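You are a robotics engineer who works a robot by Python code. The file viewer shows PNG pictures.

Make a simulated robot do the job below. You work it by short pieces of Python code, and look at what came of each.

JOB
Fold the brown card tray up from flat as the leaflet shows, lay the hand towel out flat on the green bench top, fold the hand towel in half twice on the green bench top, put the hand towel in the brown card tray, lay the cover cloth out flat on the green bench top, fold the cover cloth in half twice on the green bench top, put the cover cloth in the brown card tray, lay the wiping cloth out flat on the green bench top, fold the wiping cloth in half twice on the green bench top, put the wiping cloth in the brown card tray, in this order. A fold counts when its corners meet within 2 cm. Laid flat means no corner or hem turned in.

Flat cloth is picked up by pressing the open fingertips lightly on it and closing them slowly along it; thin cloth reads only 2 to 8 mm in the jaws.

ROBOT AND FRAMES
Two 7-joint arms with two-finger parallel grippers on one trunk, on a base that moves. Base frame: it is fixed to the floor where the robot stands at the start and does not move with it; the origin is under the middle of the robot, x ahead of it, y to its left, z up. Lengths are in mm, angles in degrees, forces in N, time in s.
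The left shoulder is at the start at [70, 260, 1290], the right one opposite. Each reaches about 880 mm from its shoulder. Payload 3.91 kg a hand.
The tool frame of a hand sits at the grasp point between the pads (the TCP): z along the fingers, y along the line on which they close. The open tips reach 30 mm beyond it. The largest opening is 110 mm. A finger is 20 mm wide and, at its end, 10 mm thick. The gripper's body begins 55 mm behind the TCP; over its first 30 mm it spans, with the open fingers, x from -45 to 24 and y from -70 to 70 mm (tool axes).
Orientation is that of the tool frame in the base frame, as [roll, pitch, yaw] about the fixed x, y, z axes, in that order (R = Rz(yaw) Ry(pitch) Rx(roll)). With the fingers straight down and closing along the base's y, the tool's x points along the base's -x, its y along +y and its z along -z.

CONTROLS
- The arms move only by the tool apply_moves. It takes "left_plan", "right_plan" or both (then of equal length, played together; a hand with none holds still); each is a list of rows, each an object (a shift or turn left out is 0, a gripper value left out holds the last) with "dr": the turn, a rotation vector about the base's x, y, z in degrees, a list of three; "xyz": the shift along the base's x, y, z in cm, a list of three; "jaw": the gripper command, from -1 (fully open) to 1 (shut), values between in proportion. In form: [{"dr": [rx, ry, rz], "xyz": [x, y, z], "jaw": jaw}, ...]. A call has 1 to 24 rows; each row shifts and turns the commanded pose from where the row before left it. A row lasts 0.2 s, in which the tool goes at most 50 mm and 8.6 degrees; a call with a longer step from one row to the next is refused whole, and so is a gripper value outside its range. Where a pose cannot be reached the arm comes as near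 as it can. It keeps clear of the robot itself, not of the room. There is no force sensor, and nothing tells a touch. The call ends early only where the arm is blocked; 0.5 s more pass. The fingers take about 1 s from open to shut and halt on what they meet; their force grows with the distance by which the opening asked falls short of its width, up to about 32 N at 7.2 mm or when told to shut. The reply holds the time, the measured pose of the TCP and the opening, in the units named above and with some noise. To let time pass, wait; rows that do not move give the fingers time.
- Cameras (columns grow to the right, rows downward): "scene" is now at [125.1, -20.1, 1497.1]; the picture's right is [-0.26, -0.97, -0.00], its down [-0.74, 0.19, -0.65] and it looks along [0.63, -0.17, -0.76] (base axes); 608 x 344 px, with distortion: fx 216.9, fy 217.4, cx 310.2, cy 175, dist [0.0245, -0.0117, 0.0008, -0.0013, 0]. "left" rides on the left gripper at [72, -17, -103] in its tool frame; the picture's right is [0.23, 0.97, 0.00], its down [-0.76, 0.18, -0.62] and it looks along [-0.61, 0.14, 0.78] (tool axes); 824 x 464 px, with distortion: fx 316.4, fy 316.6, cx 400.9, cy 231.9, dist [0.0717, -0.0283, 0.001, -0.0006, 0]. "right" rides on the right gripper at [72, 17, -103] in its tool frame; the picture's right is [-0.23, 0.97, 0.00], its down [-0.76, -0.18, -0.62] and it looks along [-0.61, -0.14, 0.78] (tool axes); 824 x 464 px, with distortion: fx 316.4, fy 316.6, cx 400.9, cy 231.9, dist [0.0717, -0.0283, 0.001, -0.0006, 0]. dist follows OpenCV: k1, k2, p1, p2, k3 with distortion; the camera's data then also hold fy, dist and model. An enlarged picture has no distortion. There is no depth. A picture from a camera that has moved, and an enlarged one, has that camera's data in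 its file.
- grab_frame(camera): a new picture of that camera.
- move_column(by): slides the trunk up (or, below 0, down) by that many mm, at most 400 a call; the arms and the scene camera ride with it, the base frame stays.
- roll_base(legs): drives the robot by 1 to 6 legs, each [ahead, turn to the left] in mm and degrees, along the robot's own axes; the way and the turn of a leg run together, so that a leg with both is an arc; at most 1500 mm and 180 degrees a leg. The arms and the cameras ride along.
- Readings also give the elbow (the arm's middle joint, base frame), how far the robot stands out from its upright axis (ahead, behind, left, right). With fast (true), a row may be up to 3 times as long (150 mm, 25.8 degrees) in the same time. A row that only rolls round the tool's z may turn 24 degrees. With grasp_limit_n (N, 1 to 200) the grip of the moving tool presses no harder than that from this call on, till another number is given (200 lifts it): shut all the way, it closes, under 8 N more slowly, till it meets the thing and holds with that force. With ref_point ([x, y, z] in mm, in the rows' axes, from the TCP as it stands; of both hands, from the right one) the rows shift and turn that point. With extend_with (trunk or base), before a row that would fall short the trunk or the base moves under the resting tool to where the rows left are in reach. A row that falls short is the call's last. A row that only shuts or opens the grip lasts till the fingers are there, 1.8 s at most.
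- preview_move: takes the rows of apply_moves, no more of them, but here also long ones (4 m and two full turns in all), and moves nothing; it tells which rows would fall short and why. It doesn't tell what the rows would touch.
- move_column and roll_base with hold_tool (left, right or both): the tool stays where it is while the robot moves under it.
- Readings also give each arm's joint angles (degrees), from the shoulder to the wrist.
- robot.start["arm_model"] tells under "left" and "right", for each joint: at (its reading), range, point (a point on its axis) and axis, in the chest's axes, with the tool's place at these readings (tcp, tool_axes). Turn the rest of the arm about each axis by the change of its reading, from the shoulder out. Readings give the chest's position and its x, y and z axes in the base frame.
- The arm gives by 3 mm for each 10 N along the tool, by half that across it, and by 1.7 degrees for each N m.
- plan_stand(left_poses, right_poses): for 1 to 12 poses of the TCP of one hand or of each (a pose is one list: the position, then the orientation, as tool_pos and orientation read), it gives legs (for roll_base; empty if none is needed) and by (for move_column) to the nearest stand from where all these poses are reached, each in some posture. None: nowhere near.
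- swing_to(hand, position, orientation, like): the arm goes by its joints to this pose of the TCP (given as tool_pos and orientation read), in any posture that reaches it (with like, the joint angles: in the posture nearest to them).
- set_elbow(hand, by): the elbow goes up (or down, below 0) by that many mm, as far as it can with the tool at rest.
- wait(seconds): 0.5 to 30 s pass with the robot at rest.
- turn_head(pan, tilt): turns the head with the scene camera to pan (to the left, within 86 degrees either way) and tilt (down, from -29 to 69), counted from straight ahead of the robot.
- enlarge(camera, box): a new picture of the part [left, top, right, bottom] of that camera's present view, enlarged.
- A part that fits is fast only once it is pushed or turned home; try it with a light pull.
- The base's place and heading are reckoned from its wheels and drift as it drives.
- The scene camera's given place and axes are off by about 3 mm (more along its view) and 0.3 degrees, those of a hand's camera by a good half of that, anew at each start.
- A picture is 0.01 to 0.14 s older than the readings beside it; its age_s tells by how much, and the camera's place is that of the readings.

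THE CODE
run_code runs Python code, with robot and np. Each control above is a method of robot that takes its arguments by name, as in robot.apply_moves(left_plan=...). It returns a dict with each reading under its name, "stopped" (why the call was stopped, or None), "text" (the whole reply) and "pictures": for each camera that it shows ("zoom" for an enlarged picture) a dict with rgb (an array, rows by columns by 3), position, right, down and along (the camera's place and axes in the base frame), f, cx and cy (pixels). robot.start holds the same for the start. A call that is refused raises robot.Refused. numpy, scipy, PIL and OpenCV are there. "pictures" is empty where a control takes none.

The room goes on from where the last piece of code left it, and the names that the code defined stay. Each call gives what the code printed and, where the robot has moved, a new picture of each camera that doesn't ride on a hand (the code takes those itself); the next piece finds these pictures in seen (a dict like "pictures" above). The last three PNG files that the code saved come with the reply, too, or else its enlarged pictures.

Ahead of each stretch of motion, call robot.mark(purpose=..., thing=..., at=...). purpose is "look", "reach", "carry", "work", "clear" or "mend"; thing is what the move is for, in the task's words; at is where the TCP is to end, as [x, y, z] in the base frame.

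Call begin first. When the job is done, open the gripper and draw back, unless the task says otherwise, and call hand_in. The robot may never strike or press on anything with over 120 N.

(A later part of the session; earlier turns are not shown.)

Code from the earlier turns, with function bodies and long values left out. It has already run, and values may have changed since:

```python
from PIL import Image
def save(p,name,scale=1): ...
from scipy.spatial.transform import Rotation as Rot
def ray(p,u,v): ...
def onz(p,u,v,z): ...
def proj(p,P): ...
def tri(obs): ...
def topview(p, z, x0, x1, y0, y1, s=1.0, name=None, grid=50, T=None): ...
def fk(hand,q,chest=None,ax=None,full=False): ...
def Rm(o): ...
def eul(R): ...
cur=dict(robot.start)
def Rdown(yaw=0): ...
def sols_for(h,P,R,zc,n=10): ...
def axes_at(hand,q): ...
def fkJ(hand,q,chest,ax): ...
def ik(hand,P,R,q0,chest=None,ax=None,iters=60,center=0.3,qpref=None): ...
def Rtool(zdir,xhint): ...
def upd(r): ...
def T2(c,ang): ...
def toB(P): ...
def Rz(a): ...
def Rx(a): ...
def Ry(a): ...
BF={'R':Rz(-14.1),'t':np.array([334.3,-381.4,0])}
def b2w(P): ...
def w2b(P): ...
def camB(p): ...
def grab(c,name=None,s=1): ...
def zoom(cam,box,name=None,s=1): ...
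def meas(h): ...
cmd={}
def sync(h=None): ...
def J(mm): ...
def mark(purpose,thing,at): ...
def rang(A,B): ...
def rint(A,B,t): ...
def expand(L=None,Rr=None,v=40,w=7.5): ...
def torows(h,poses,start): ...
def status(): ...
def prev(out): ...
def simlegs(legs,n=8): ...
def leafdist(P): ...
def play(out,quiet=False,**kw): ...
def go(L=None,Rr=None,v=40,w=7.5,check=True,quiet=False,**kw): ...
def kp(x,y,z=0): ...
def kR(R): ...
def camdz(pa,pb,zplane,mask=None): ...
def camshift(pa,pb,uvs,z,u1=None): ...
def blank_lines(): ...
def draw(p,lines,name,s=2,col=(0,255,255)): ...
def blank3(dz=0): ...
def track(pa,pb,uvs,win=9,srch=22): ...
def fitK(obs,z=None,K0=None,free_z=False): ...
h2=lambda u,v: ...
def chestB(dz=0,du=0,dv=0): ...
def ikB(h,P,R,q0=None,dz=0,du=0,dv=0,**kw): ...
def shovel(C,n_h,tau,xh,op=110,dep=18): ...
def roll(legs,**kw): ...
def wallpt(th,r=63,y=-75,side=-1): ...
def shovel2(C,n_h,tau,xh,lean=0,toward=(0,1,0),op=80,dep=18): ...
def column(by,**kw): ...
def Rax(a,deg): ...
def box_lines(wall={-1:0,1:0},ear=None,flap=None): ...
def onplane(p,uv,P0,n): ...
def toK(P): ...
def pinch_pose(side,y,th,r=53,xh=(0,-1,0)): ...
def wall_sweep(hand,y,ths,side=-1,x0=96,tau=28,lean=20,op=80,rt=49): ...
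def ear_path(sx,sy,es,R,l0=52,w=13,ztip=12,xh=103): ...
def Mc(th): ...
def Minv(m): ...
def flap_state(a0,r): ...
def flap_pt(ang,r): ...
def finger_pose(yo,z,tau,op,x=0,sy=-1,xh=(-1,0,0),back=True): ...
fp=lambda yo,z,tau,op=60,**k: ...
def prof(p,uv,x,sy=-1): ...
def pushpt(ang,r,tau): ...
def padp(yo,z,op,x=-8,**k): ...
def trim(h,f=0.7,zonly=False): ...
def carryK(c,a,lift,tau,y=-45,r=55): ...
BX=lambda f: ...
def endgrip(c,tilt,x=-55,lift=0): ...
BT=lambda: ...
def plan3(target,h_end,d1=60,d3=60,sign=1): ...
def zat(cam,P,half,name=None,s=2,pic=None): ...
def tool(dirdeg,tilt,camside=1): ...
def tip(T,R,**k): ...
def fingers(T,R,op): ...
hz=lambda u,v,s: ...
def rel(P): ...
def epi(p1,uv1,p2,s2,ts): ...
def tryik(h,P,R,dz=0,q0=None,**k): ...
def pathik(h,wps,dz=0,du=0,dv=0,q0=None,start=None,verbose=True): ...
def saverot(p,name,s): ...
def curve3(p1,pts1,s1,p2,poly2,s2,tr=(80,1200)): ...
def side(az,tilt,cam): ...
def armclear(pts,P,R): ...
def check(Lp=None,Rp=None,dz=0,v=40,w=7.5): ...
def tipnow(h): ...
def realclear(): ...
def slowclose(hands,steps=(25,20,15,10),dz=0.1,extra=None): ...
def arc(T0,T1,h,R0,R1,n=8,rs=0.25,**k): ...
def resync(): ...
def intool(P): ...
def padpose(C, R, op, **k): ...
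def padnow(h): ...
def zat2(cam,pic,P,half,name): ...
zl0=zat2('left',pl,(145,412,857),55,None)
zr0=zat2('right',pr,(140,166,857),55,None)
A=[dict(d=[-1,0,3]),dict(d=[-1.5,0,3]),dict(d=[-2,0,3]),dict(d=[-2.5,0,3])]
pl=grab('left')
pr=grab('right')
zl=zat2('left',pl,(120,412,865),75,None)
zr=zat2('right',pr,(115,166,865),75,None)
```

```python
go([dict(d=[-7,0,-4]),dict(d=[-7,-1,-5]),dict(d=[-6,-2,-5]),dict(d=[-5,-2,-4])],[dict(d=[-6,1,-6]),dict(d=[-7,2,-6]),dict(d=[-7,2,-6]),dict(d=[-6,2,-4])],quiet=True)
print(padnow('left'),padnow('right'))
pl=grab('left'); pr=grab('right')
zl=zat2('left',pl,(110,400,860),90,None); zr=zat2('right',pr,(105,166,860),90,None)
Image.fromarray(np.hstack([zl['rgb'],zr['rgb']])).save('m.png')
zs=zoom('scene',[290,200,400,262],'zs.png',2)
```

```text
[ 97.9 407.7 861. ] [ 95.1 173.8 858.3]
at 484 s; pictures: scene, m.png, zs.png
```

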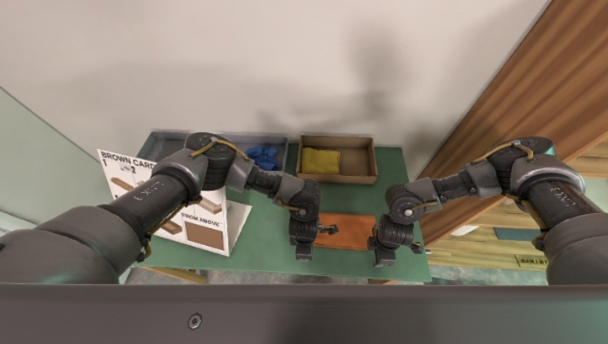

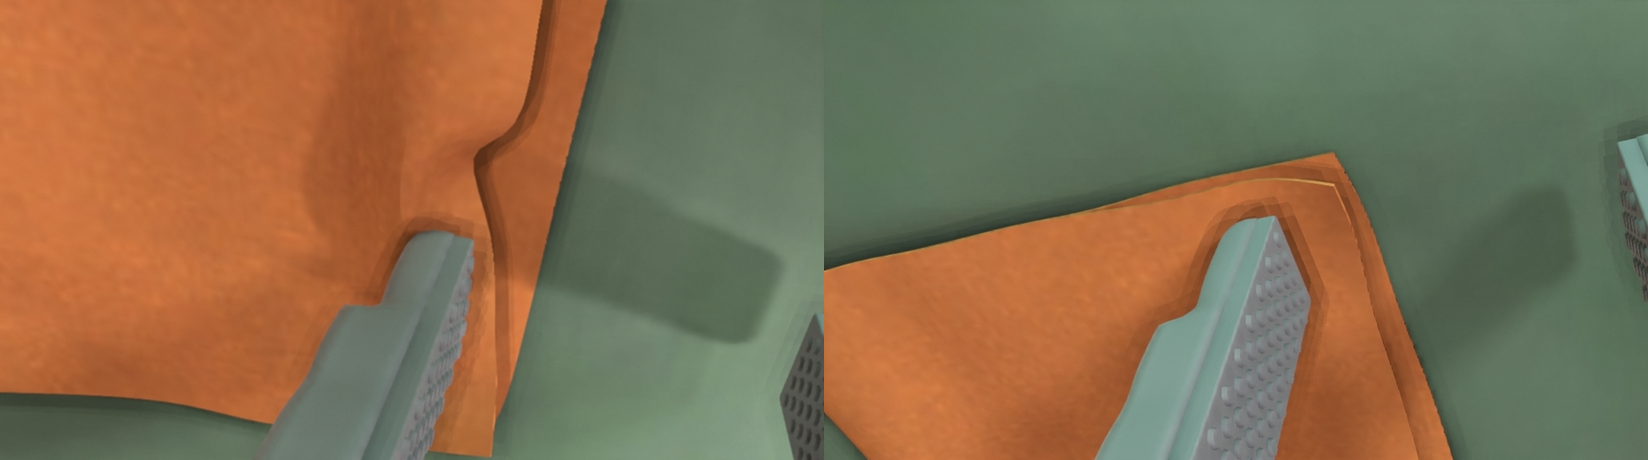

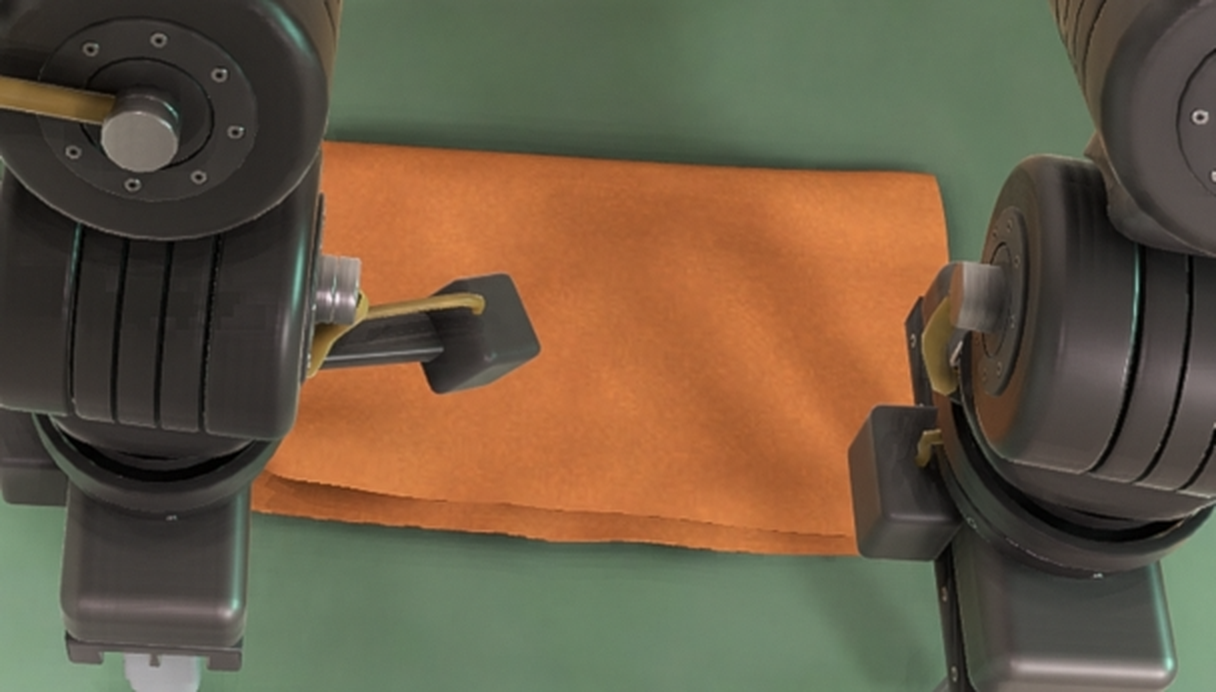

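```python
RF=side(90,3.3,-1)
Lp=[dict(d=[0,0,25],v=25),dict(p=[170,450,1060],R=rint(cmd['left'][1],tool(10,15),0.4)),dict(p=[290,540,1200],R=tool(10,15))]
Rp=[dict(d=[0,0,25],v=25),tip((148,172,885),RF,j=J(35))]
check(Lp,Rp)
for tl in (3,10,18):
    Rq=Rp+[tip((148,188,853),RF),tip((148,303,960),side(90,tl,-1)),tip((148,417,858),side(90,tl,-1)),tip((148,465,870),side(90,tl,-1))]
    check(Lp,Rq)
```

```text
left rows 23 err 0 margin 14 leaf 80 shelf 544 bodyz 969 q [110, 17, -114, 108, -69, -3, 7] elb [ 166.  740. 1541.]
right rows 23 err 0 margin 19 leaf 391 shelf 79 bodyz 966 q [61, 36, -102, 107, -64, -30, -22] elb [ 128.  -66. 1264.]
every row is in reach
left rows 33 err 0 margin 14 leaf 80 shelf 544 bodyz 969 q [111, 17, -115, 109, -68, -2, 7] elb [ 165.  737. 1545.]
right rows 33 err 0 margin 12 leaf 120 shelf 79 bodyz 934 q [62, -10, -106, 71, -67, -23, -8] elb [ 155.  228. 1245.]
every row is in reach
left rows 33 err 0 margin 14 leaf 80 shelf 544 bodyz 969 q [111, 17, -115, 109, -68, -2, 7] elb [ 165.  737. 1545.]
right rows 33 err 0 margin 15 leaf 130 shelf 79 bodyz 930 q [58, -3, -101, 77, -63, -27, -13] elb [ 155.  186. 1225.]
every row is in reach
left rows 33 err 0 margin 14 leaf 80 shelf 544 bodyz 969 q [111, 17, -115, 109, -68, -2, 7] elb [ 165.  737. 1545.]
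right rows 33 err 0 margin 19 leaf 144 shelf 79 bodyz 917 q [53, 4, -95, 82, -57, -30, -23] elb [ 143.  140. 1199.]
every row is in reach
at 484 s; pictures: scene
```

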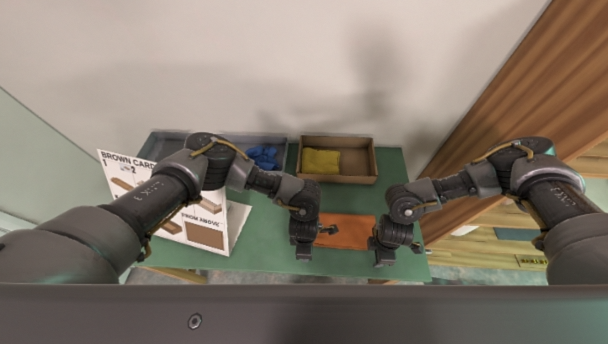

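```python
mark('reach','cover cloth right end',tip((148,172,885),RF)['p'])
go(Lp,Rp)
status()
pl=grab('left','l.png'); pr=grab('right','r.png'); zs=zoom('scene',[285,200,395,262],'zs.png',2)
```

```text
left at [ 291.1  539.2 1199.9] err [ 1.1 -0.8 -0.1] ang 0.1 open 60.5 q [109, 17, -112, 108, -70, -3, 6] elb [ 167.  742. 1536.]
right at [148.8 169.  914.9] err [ 0.8 -1.2 -0.1] ang 0.3 open 35.2 q [74, 31, -126, 108, -47, -25, -17] elb [ 166.  -37. 1318.]
left at [ 291.1  539.2 1199.9] err [ 1.1 -0.8 -0.1] ang 0.1 open 60.5 q [109, 17, -112, 108, -70, -3, 6] elb [ 167.  742. 1536.]
right at [148.8 169.  914.9] err [ 0.8 -1.2 -0.1] ang 0.3 open 35.2 q [74, 31, -126, 108, -47, -25, -17] elb [ 166.  -37. 1318.]
at 489 s; pictures: scene, l.png, r.png, zs.png
```

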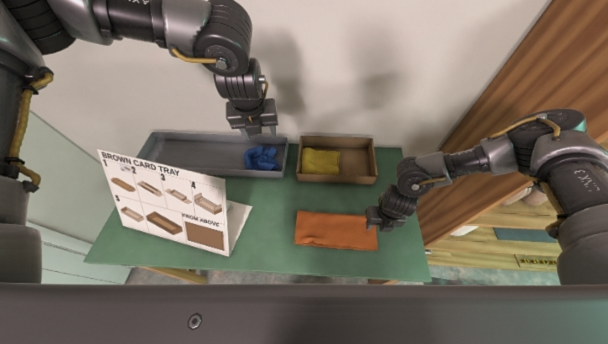

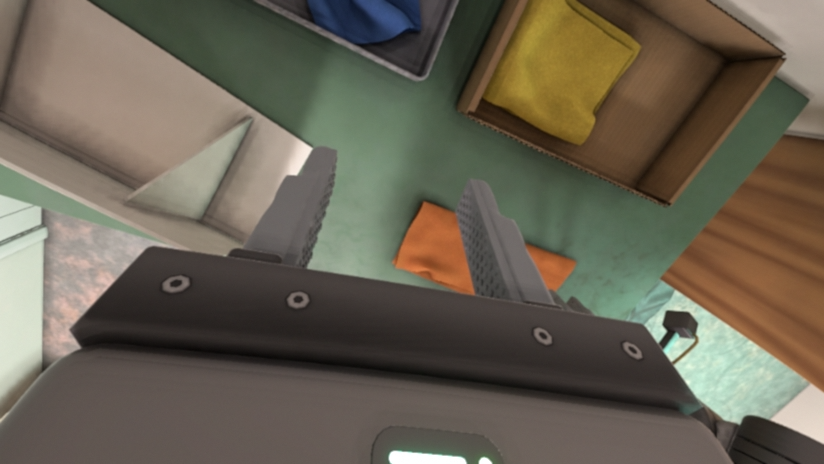

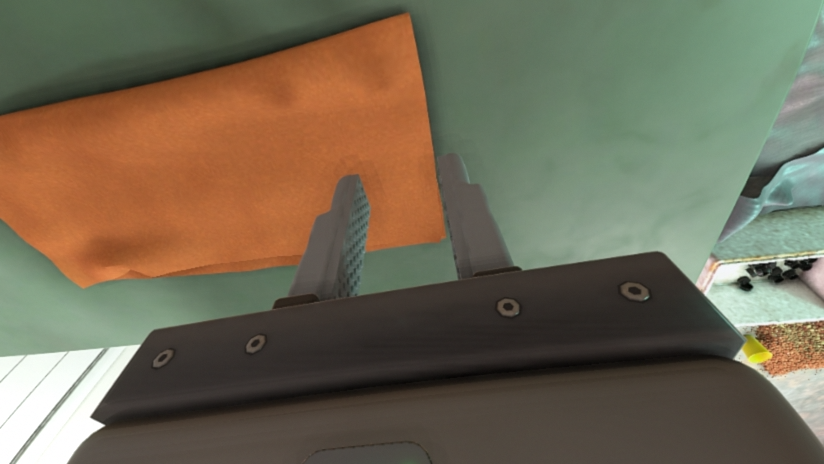

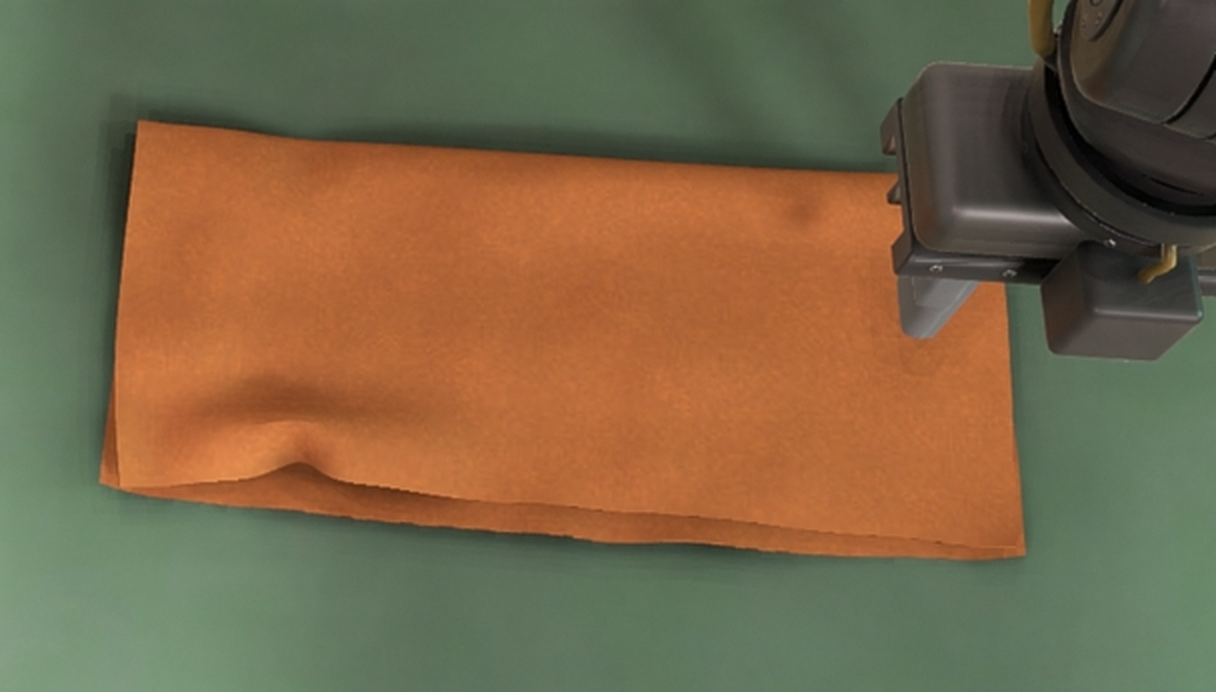

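```python
S=lambda u,v,z=855.5:onz(zs,*hz(u,v,2),z).round(1)
for n,q in dict(farL=(139,121),nearLtop=(120,487),nearLbot=(100,482),nearRtop=(1022,547),nearRbot=(1025,555),midL=(120,300),midR=(1008,350),farmid=(560,154),nearmid=(560,535)).items(): print(n,S(*q))
zr=zoom('right',[330,0,530,260],'zr.png')
for q in[(410,13),(424,85),(434,155),(444,238),(200,72),(82,288)]: print(q,onz(pr,*q,856).round(1))
print('pads',onz(pr,358,176,884.7).round(1),onz(pr,439,156,883.3).round(1), meas('right')[0]+meas('right')[1][:,2]*30)
```

```text
farL [215.8 445.2 855.5]
nearLtop [ 90.5 441.8 855.5]
nearLbot [ 91.8 448.3 855.5]
nearRtop [ 84.3 158.  855.5]
nearRbot [ 81.9 157.3 855.5]
midL [151.7 446.7 855.5]
midR [147.5 154.7 855.5]
farmid [210.  300.  855.5]
nearmid [ 81.7 302.5 855.5]
(410, 13) [208.4 155.  856. ]
(424, 85) [180.4 154.3 856. ]
(434, 155) [144.8 155.3 856. ]
(444, 238) [ 85.5 158.4 856. ]
(200, 72) [207.1 256.1 856. ]
(82, 288) [ 85.5 449.  856. ]
pads [155.1 190.5 884.7] [157.  151.6 883.3] [148.9 170.9 885. ]
at 489 s; pictures: zr.png
```

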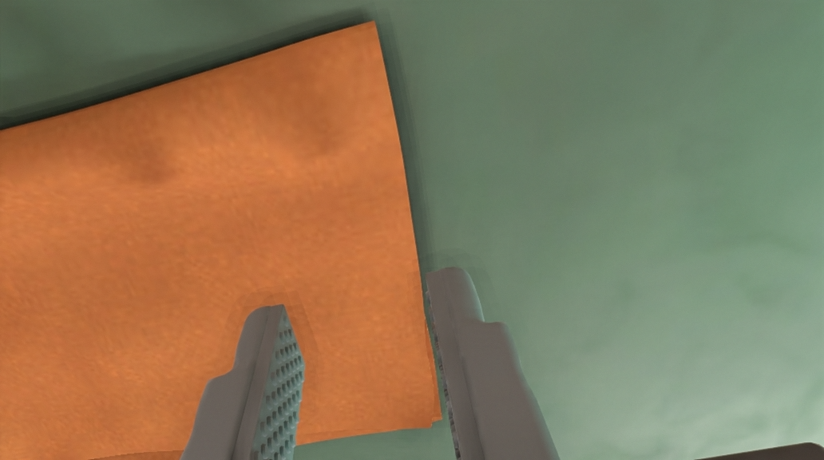

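```python
AZ=88.6
def inpose(C,op,t,az=AZ,**k):
    R=side(az,t,-1); d=np.array([np.cos(np.radians(az)),np.sin(np.radians(az)),0]); yh=R[:,1]*np.sign(R[:,1]@d)
    return tip(np.array(C,float)-yh*op/2,R,j=J(op),**k)
C0=np.array([146.0,191.3,850.8])
go(None,[inpose(C0+[0,0,10],38,3.1,v=25),inpose(C0,38,3.1,v=6)],quiet=True)
status()
z0=zoom('right',[300,90,520,230])
mark('work','cover cloth second fold',inpose(C0,10,6)['p'])
go(None,[inpose(C0,34,3.4),inpose(C0,30,3.7),inpose(C0,26,4.1)],check=False,quiet=True)
status()
z1=zoom('right',[300,90,520,230])
Image.fromarray(np.hstack([z0['rgb'],z1['rgb']])).save('m.png')
zs=zoom('scene',[320,200,400,262],'zs.png',2)
```

```text
left at [ 290.4  541.9 1200.1] err [0.4 1.9 0.1] ang 0.1 open 60.5 q [109, 18, -112, 108, -71, -3, 7] elb [ 166.  742. 1536.]
right at [146.7 169.  881.7] err [ 1.2 -1.7  2. ] ang 0.2 open 38.1 q [68, 31, -123, 103, -47, -26, -20] elb [ 157.  -39. 1290.]
left at [ 290.8  540.5 1201.1] err [0.8 0.5 1.1] ang 0.1 open 60.5 q [109, 18, -112, 108, -71, -3, 7] elb [ 166.  742. 1536.]
right at [146.5 174.2 881.4] err [ 0.8 -2.   1.6] ang 0.6 open 24.5 q [68, 31, -122, 103, -46, -26, -20] elb [ 153.  -34. 1287.]
at 491 s; pictures: scene, m.png, zs.png
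```

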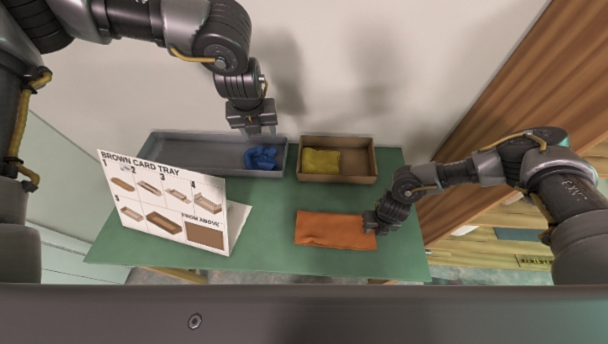

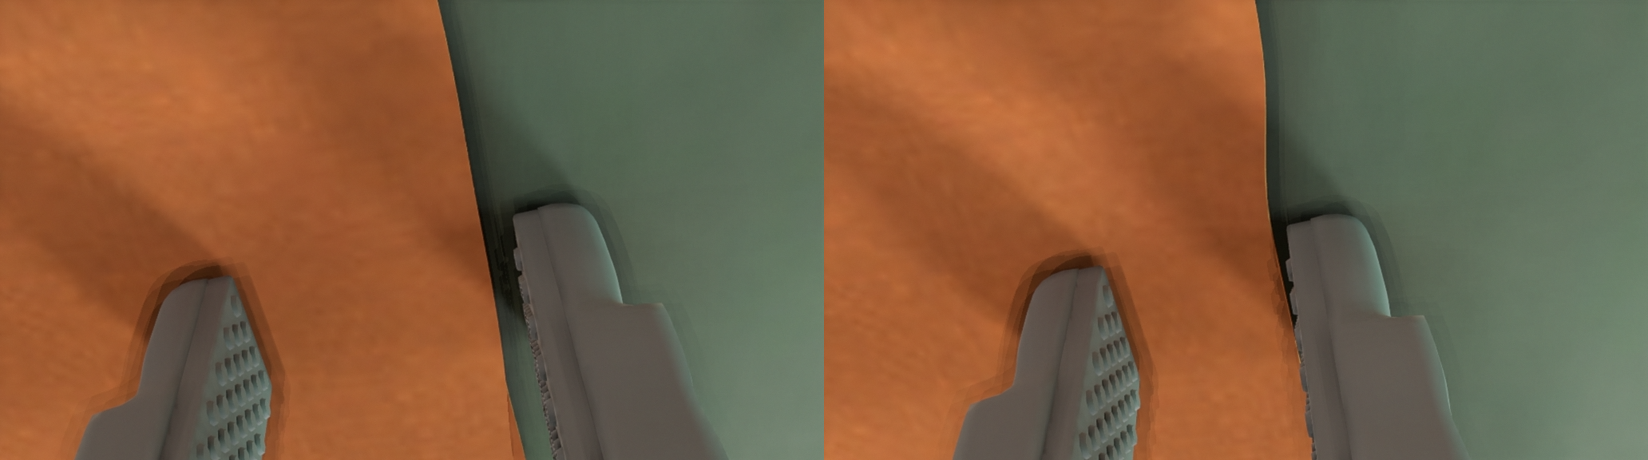

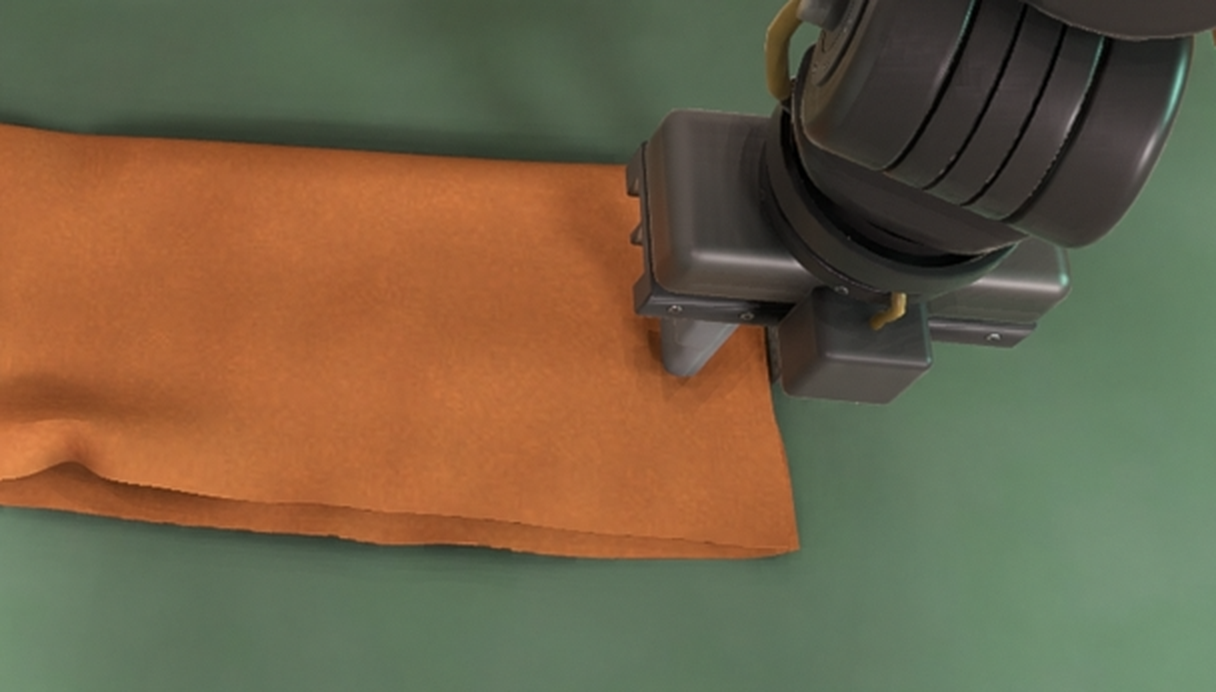

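```python
go(None,[inpose(C0,21,4.6),inpose(C0,17,5.2),inpose(C0,13,6.0)],check=False,quiet=True)
z0=zoom('right',[280,70,540,230]); print(cur['right_opening'])
w=inpose(C0,8,6.6); w2=inpose(C0+[0,0,0.5],4,7); w2['j']=1; w2['n']=3
go(None,[w,w2],check=False,quiet=True)
status()
z1=zoom('right',[280,70,540,230])
Image.fromarray(np.hstack([z0['rgb'],z1['rgb']])).save('m.png')
zs=zoom('scene',[320,200,400,262],'zs.png',2); pr=grab('right','r.png')
```

```text
12.5
left at [ 289.5  541.  1200.8] err [-0.5  1.   0.8] ang 0.1 open 60.5 q [109, 18, -112, 108, -71, -3, 7] elb [ 166.  742. 1536.]
right at [147.6 186.6 885.3] err [1.7 0.9 4.5] ang 0.4 open 3.4 q [68, 32, -121, 103, -44, -25, -22] elb [ 152.  -40. 1282.]
at 494 s; pictures: scene, m.png, zs.png, r.png
```

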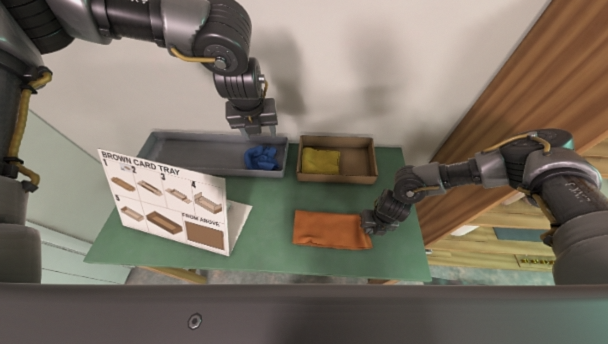

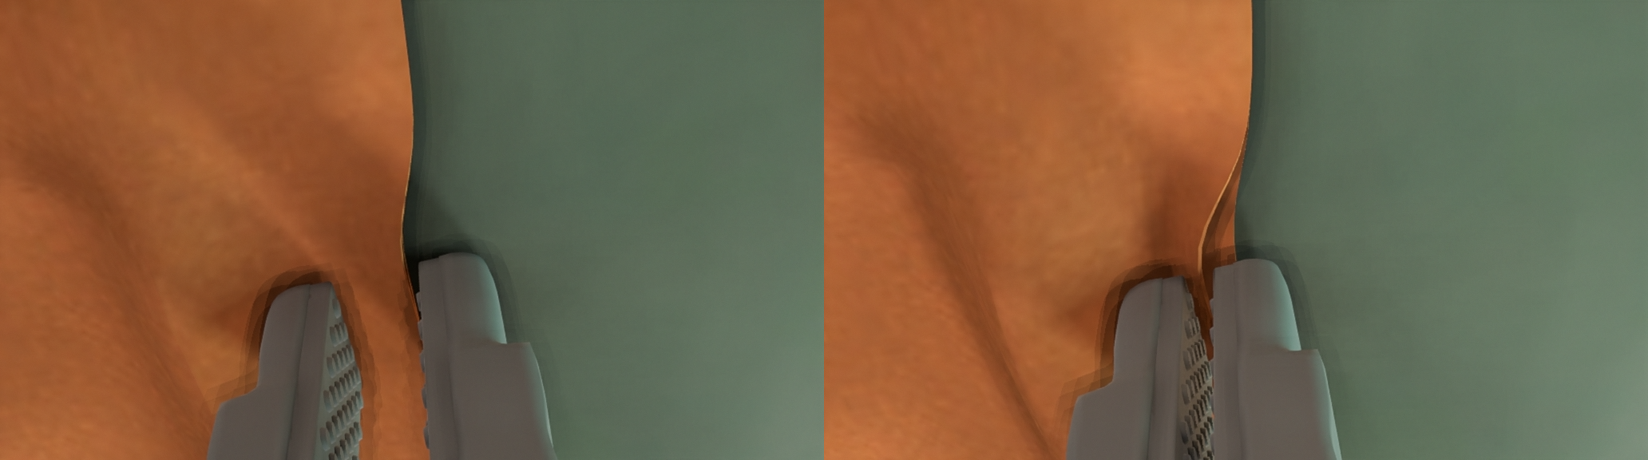

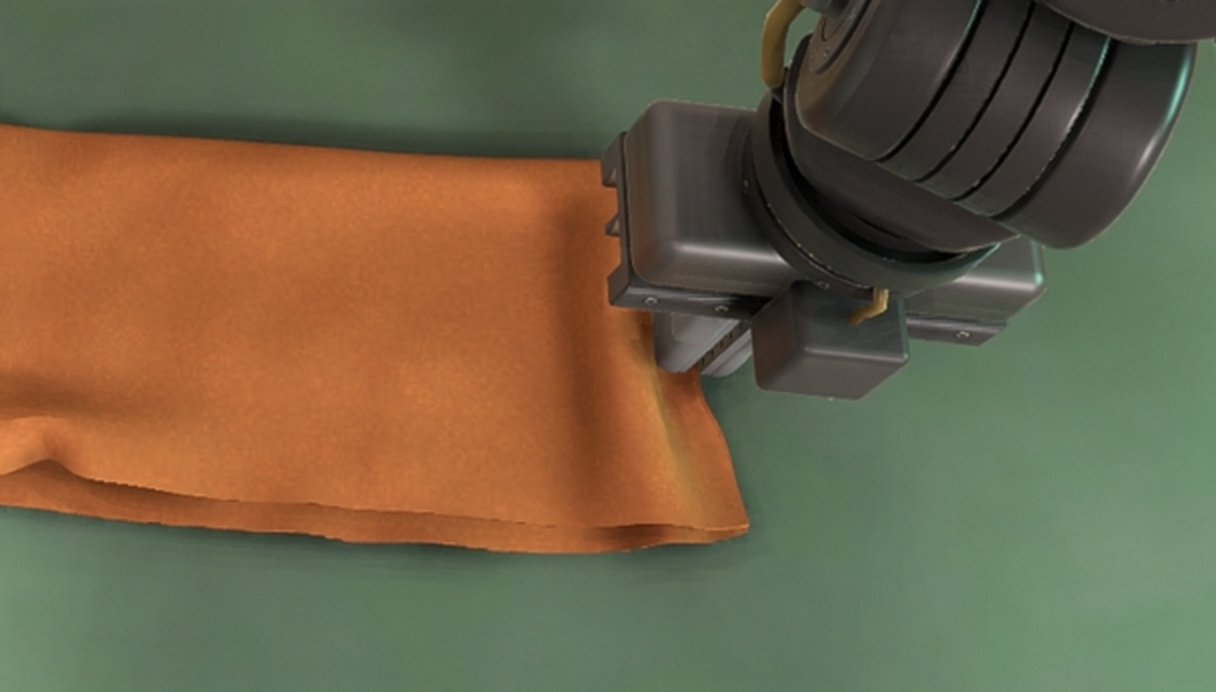

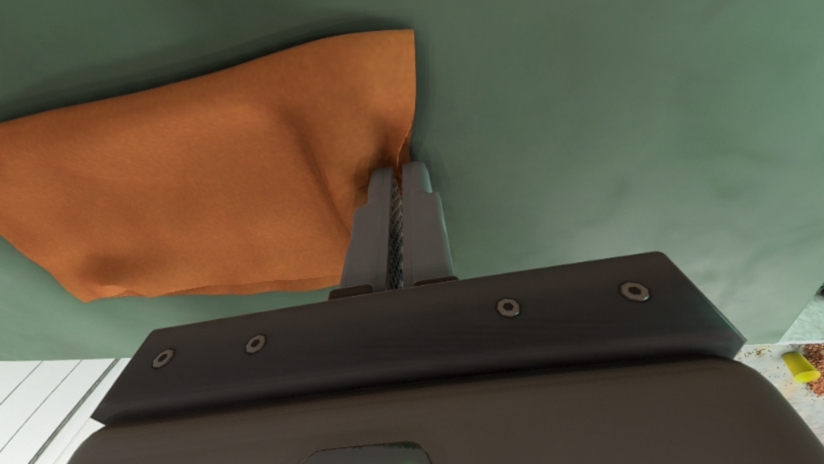

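```python
mark('mend','cover cloth second fold pinch',cmd['right'][0]+[0,-26,0])
go(None,[dict(d=[0,-14,0.5],v=8),dict(d=[0,-14,0],v=8)],check=False,quiet=True)
status()
z0=zoom('right',[280,70,540,230]); zs=zoom('scene',[285,200,395,262],'zs.png',2)
Image.fromarray(z0['rgb']).save('m.png'); pr=grab('right','r.png')
```

```text
left at [ 289.9  541.3 1199.4] err [-0.1  1.3 -0.6] ang 0.1 open 60.5 q [109, 18, -112, 108, -71, -3, 7] elb [ 166.  742. 1536.]
right at [145.5 159.9 884.3] err [-0.3  2.2  3. ] ang 0.7 open 3.1 q [68, 36, -122, 104, -41, -25, -26] elb [ 138.  -69. 1289.]
at 495 s; pictures: scene, zs.png, m.png, r.png
```

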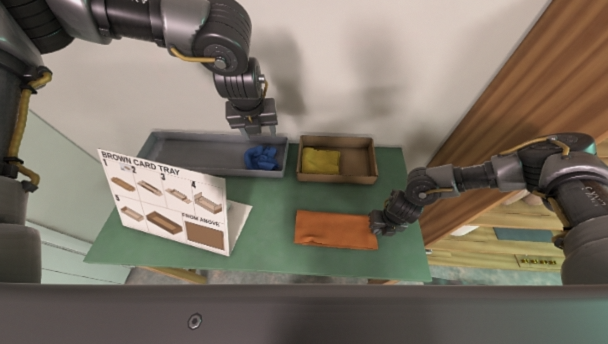

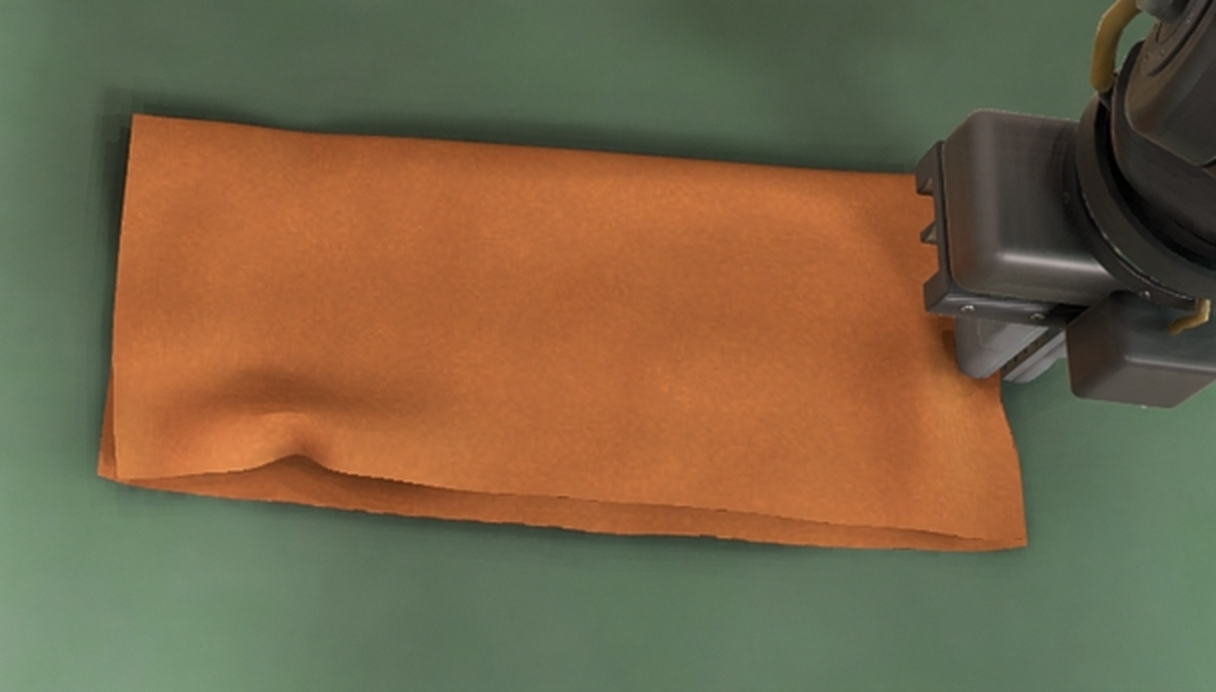

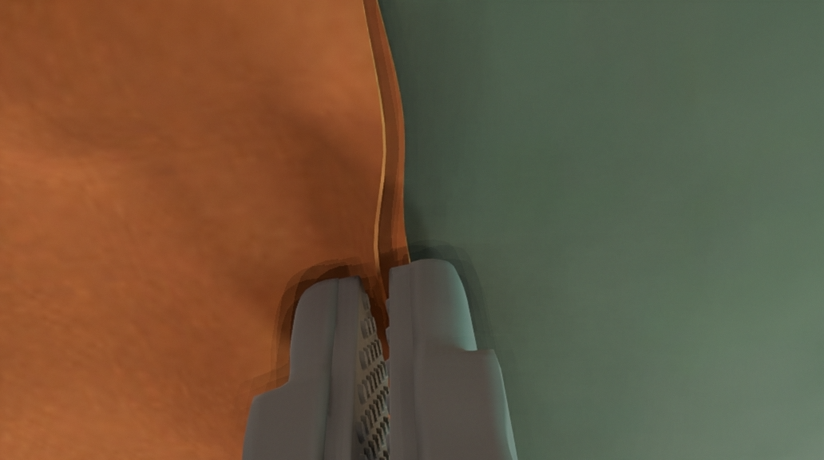

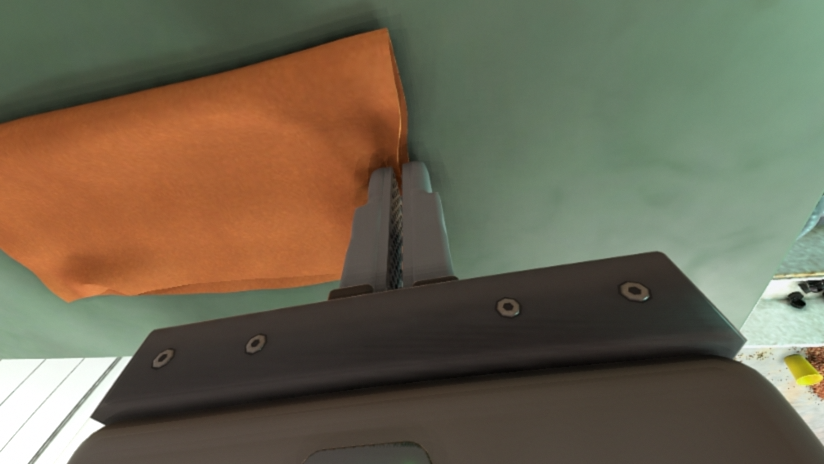

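```python
go(None,[dict(d=[0,-1,4],j=J(9),n=2),inpose([146,193,866],42,1.3,v=12)],check=False,quiet=True)
def avgmeas(h,n=8):
    P=[];Q=[]
    for i in range(n):
        r=robot.grab_frame(camera=h); P.append(w2b(r[h+'_tool_pos'])); Q.append(BF['R'].T@Rm(r[h+'_orientation']))
    return np.mean(P,0),Rot.from_matrix(np.array(Q)).mean().as_matrix(),np.std(P,0)
try:
    p,R,s=avgmeas('right'); print(p,s,'tilt v',np.degrees(np.arcsin(R[1,2])),'tilt u',np.degrees(np.arcsin(R[0,2])),'err',p-cmd['right'][0])
except Exception as e: print('ERR',e); status()
z0=zoom('right',[280,20,560,260],'m.png'); pr=grab('right','r.png')
```

```text
ERR 'right_tool_pos'
left at [ 289.8  541.  1199.5] err [-0.2  1.  -0.5] ang 0.1 open 60.5 q [109, 18, -112, 108, -71, -3, 7] elb [ 166.  742. 1536.]
right at [145.6 169.4 894.5] err [ 0.2 -2.  -1. ] ang 0.4 open 42.2 q [70, 30, -122, 105, -51, -27, -16] elb [ 159.  -33. 1295.]
at 496 s; pictures: scene, m.png, r.png
```

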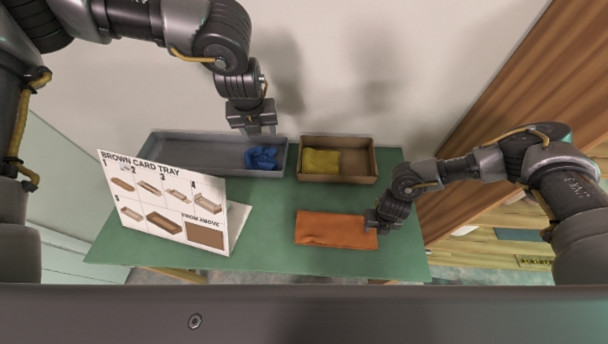

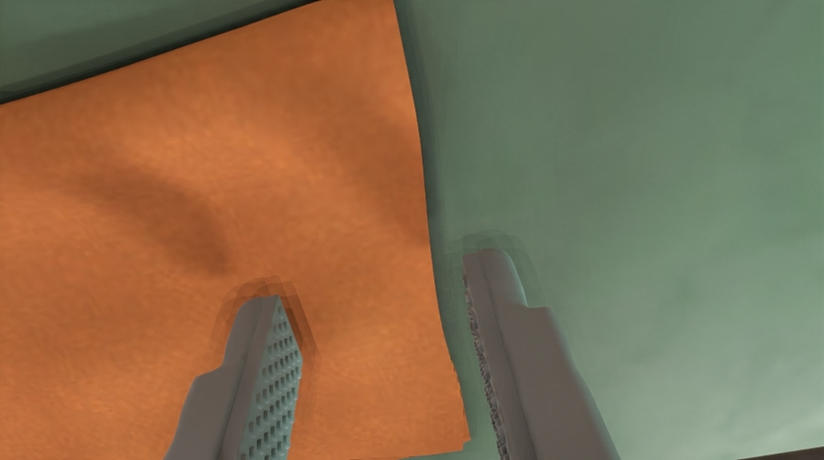

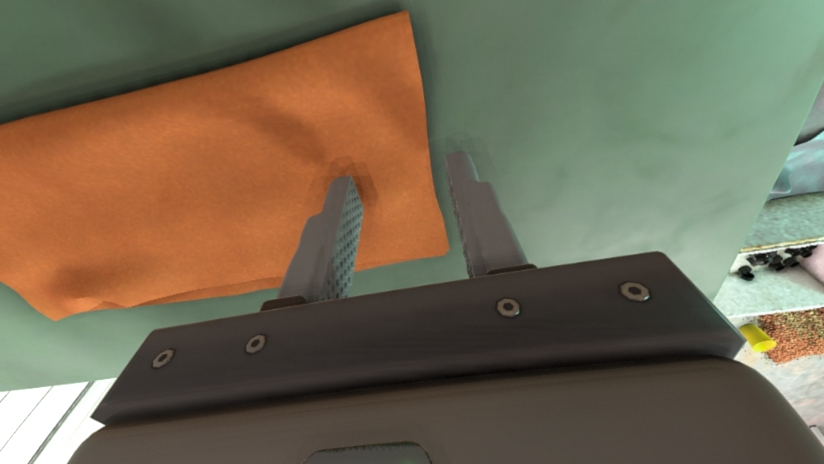

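```python
print([onz(z0,*q,856).round(1).tolist() for q in[(415,110),(426,200),(432,270),(441,330),(468,438)]])
print('outer pad',onz(z0,463,256,864).round(1),'inner',onz(z0,279,297,865).round(1))
def camavg(h,n=6):
    P=[];A=[]
    for i in range(n):
        p=grab(h); P.append(p['position']); A.append(np.c_[p['right'],p['down'],p['along']])
    return np.array(P),Rot.from_matrix(np.array(A))
P_,A_=camavg('right'); print(P_.std(0),np.degrees((A_*A_.mean().inv()).as_rotvec()).std(0))
p,R=meas('right'); print('tilt v',np.degrees(np.arcsin(R[1,2])),'tilt u',np.degrees(np.arcsin(R[0,2])))
C0=np.array([146.0,197.0,849.8])
go(None,[inpose(C0,42,1.3,v=6)],quiet=True)
status(); p,R=meas('right'); print('tilt v',np.degrees(np.arcsin(R[1,2])),'tilt u',np.degrees(np.arcsin(R[0,2])))
z0=zoom('right',[300,90,520,230],'m.png')
```

```text
[[183.4, 154.5, 856.0], [163.6, 156.3, 856.0], [145.6, 158.5, 856.0], [127.6, 159.8, 856.0], [87.0, 159.2, 856.0]]
outer pad [151.4 150.3 864. ] inner [152.2 195.9 865. ]
[0. 0. 0.] [0. 0. 0.]
tilt v 1.6021681854603564 tilt u -0.05525318022403198
left at [ 289.4  541.3 1199.6] err [-0.6  1.3 -0.4] ang 0.1 open 60.5 q [109, 18, -112, 108, -71, -3, 7] elb [ 166.  742. 1536.]
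right at [145.8 175.5 881. ] err [0.4 0.2 1.7] ang 0.4 open 42.1 q [68, 29, -122, 102, -50, -27, -18] elb [ 154.  -29. 1284.]
tilt v 1.599376021954036 tilt u 0.04466882034404163
at 497 s; pictures: scene, m.png
```

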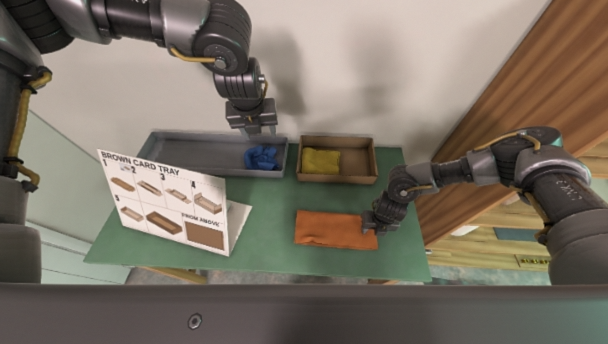

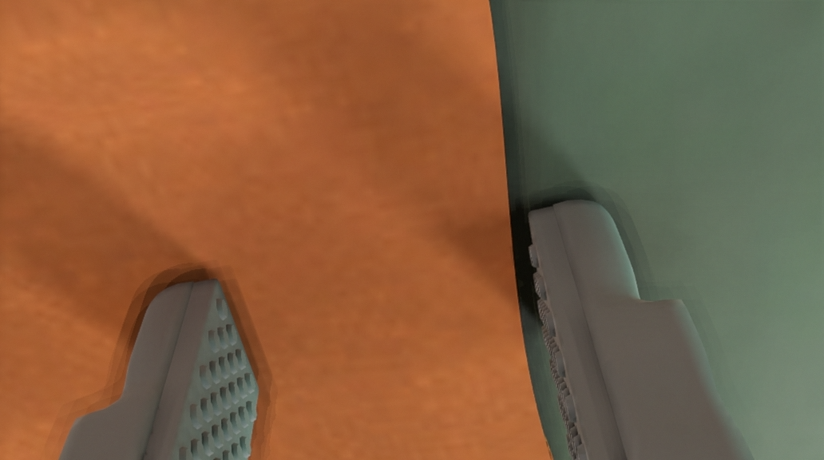

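```python
C0=np.array([146.0,197.0,848.7])
mark('work','cover cloth second fold',inpose(C0,10,3)['p'])
go(None,[inpose(C0,42,0.7),inpose(C0,38,0.75),inpose(C0,34,0.8),inpose(C0,30,0.9)],check=False,quiet=True)
status(); p,R=meas('right'); print('tilt v',np.degrees(np.arcsin(R[1,2])),'tilt u',np.degrees(np.arcsin(R[0,2])))
z1=zoom('right',[300,90,520,230])
Image.fromarray(np.hstack([z0['rgb'],z1['rgb']])).save('m.png')
zs=zoom('scene',[320,200,400,262],'zs.png',2)
```

```text
left at [ 290.6  541.  1200. ] err [0.6 1.  0. ] ang 0.1 open 60.5 q [109, 18, -112, 108, -71, -3, 7] elb [ 166.  742. 1536.]
right at [146.2 182.8 880.6] err [0.5 1.3 2.1] ang 0.3 open 32.5 q [68, 28, -121, 102, -50, -27, -16] elb [ 162.  -22. 1286.]
tilt v 1.1971985202103923 tilt u 0.1292647531876904
at 499 s; pictures: scene, m.png, zs.png
```

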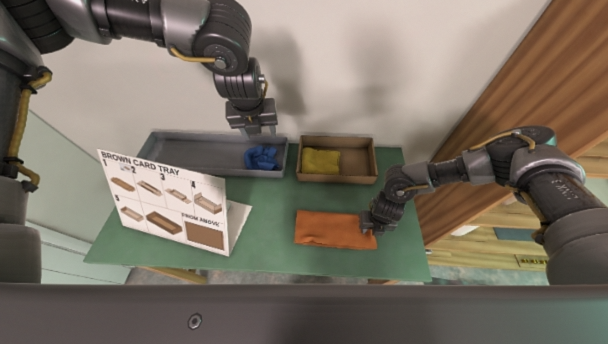

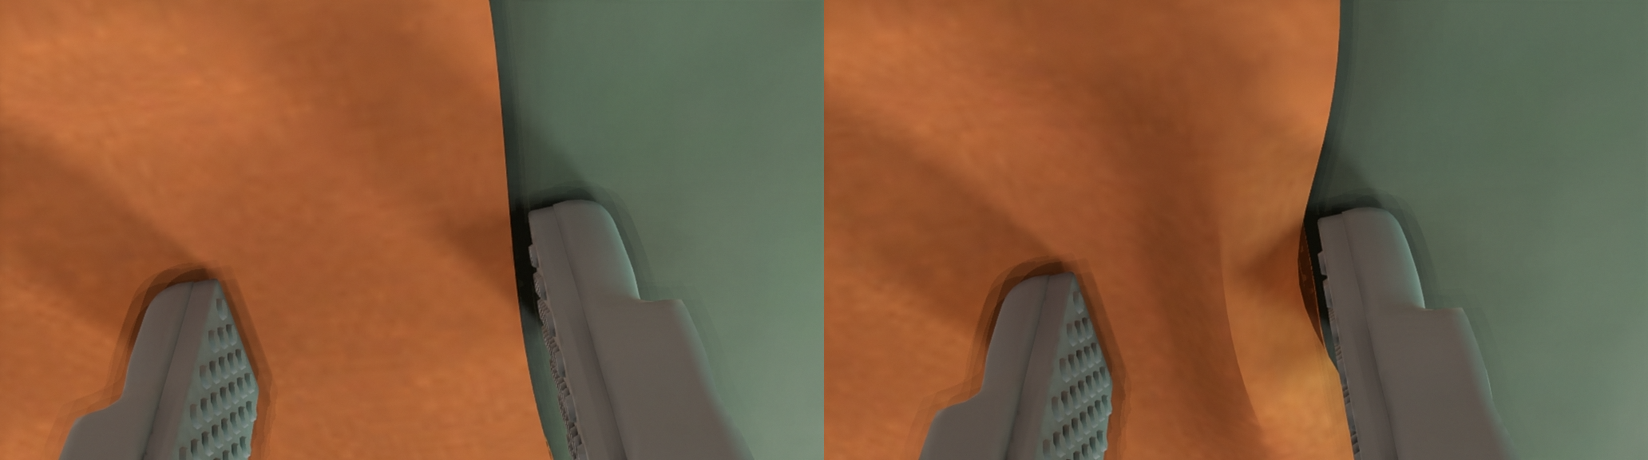

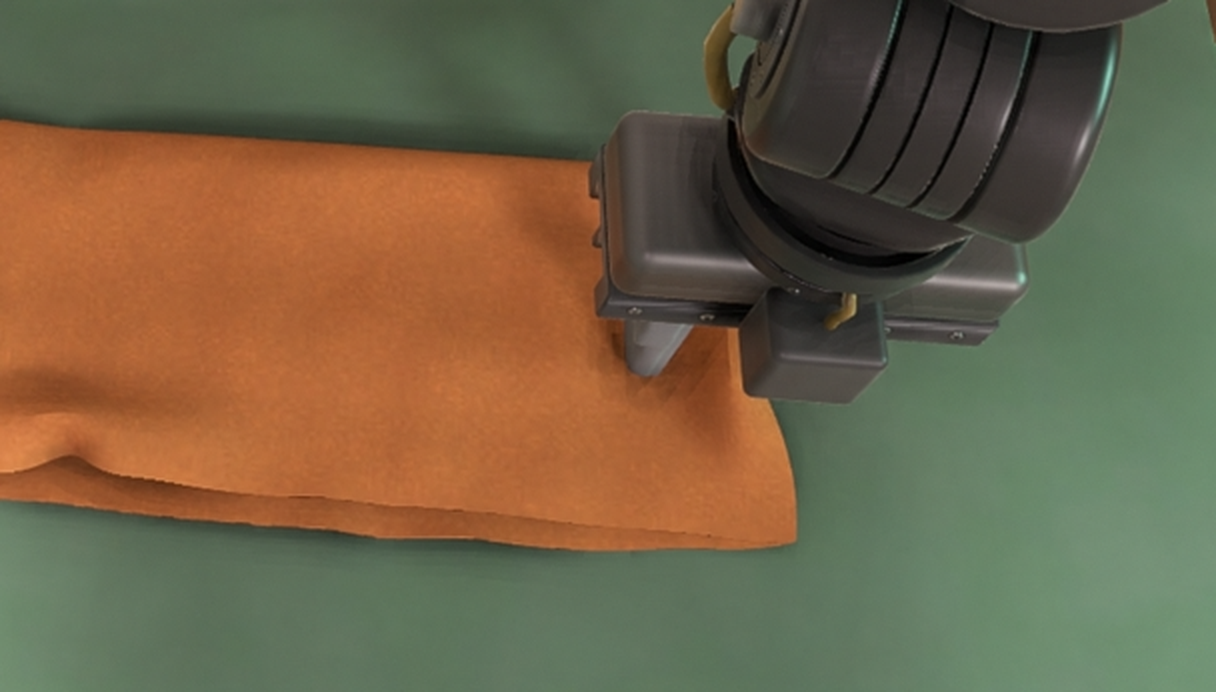

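```python
go(None,[inpose(C0,26,1.0),inpose(C0,22,1.1),inpose(C0,18,1.2),inpose(C0,14,1.3)],check=False,quiet=True)
z0=zoom('right',[280,70,540,230]); print(cur['right_opening'])
w2=inpose(C0+[0,0,1],6,1.5); w2['j']=1; w2['n']=3
go(None,[inpose(C0,10,1.4),w2],check=False,quiet=True)
status()
z1=zoom('right',[280,70,540,230])
Image.fromarray(np.hstack([z0['rgb'],z1['rgb']])).save('m.png')
zs=zoom('scene',[285,200,395,262],'zs.png',2); pr=grab('right','r.png')
```

```text
11.3
left at [ 290.6  541.  1200. ] err [0.6 1.  0. ] ang 0.1 open 60.5 q [109, 18, -112, 108, -71, -3, 7] elb [ 166.  742. 1536.]
right at [146.1 193.6 881. ] err [0.2 0.4 1.4] ang 0.4 open 3.6 q [68, 26, -122, 102, -51, -27, -15] elb [ 168.  -10. 1279.]
at 506 s; pictures: scene, m.png, zs.png, r.png
```

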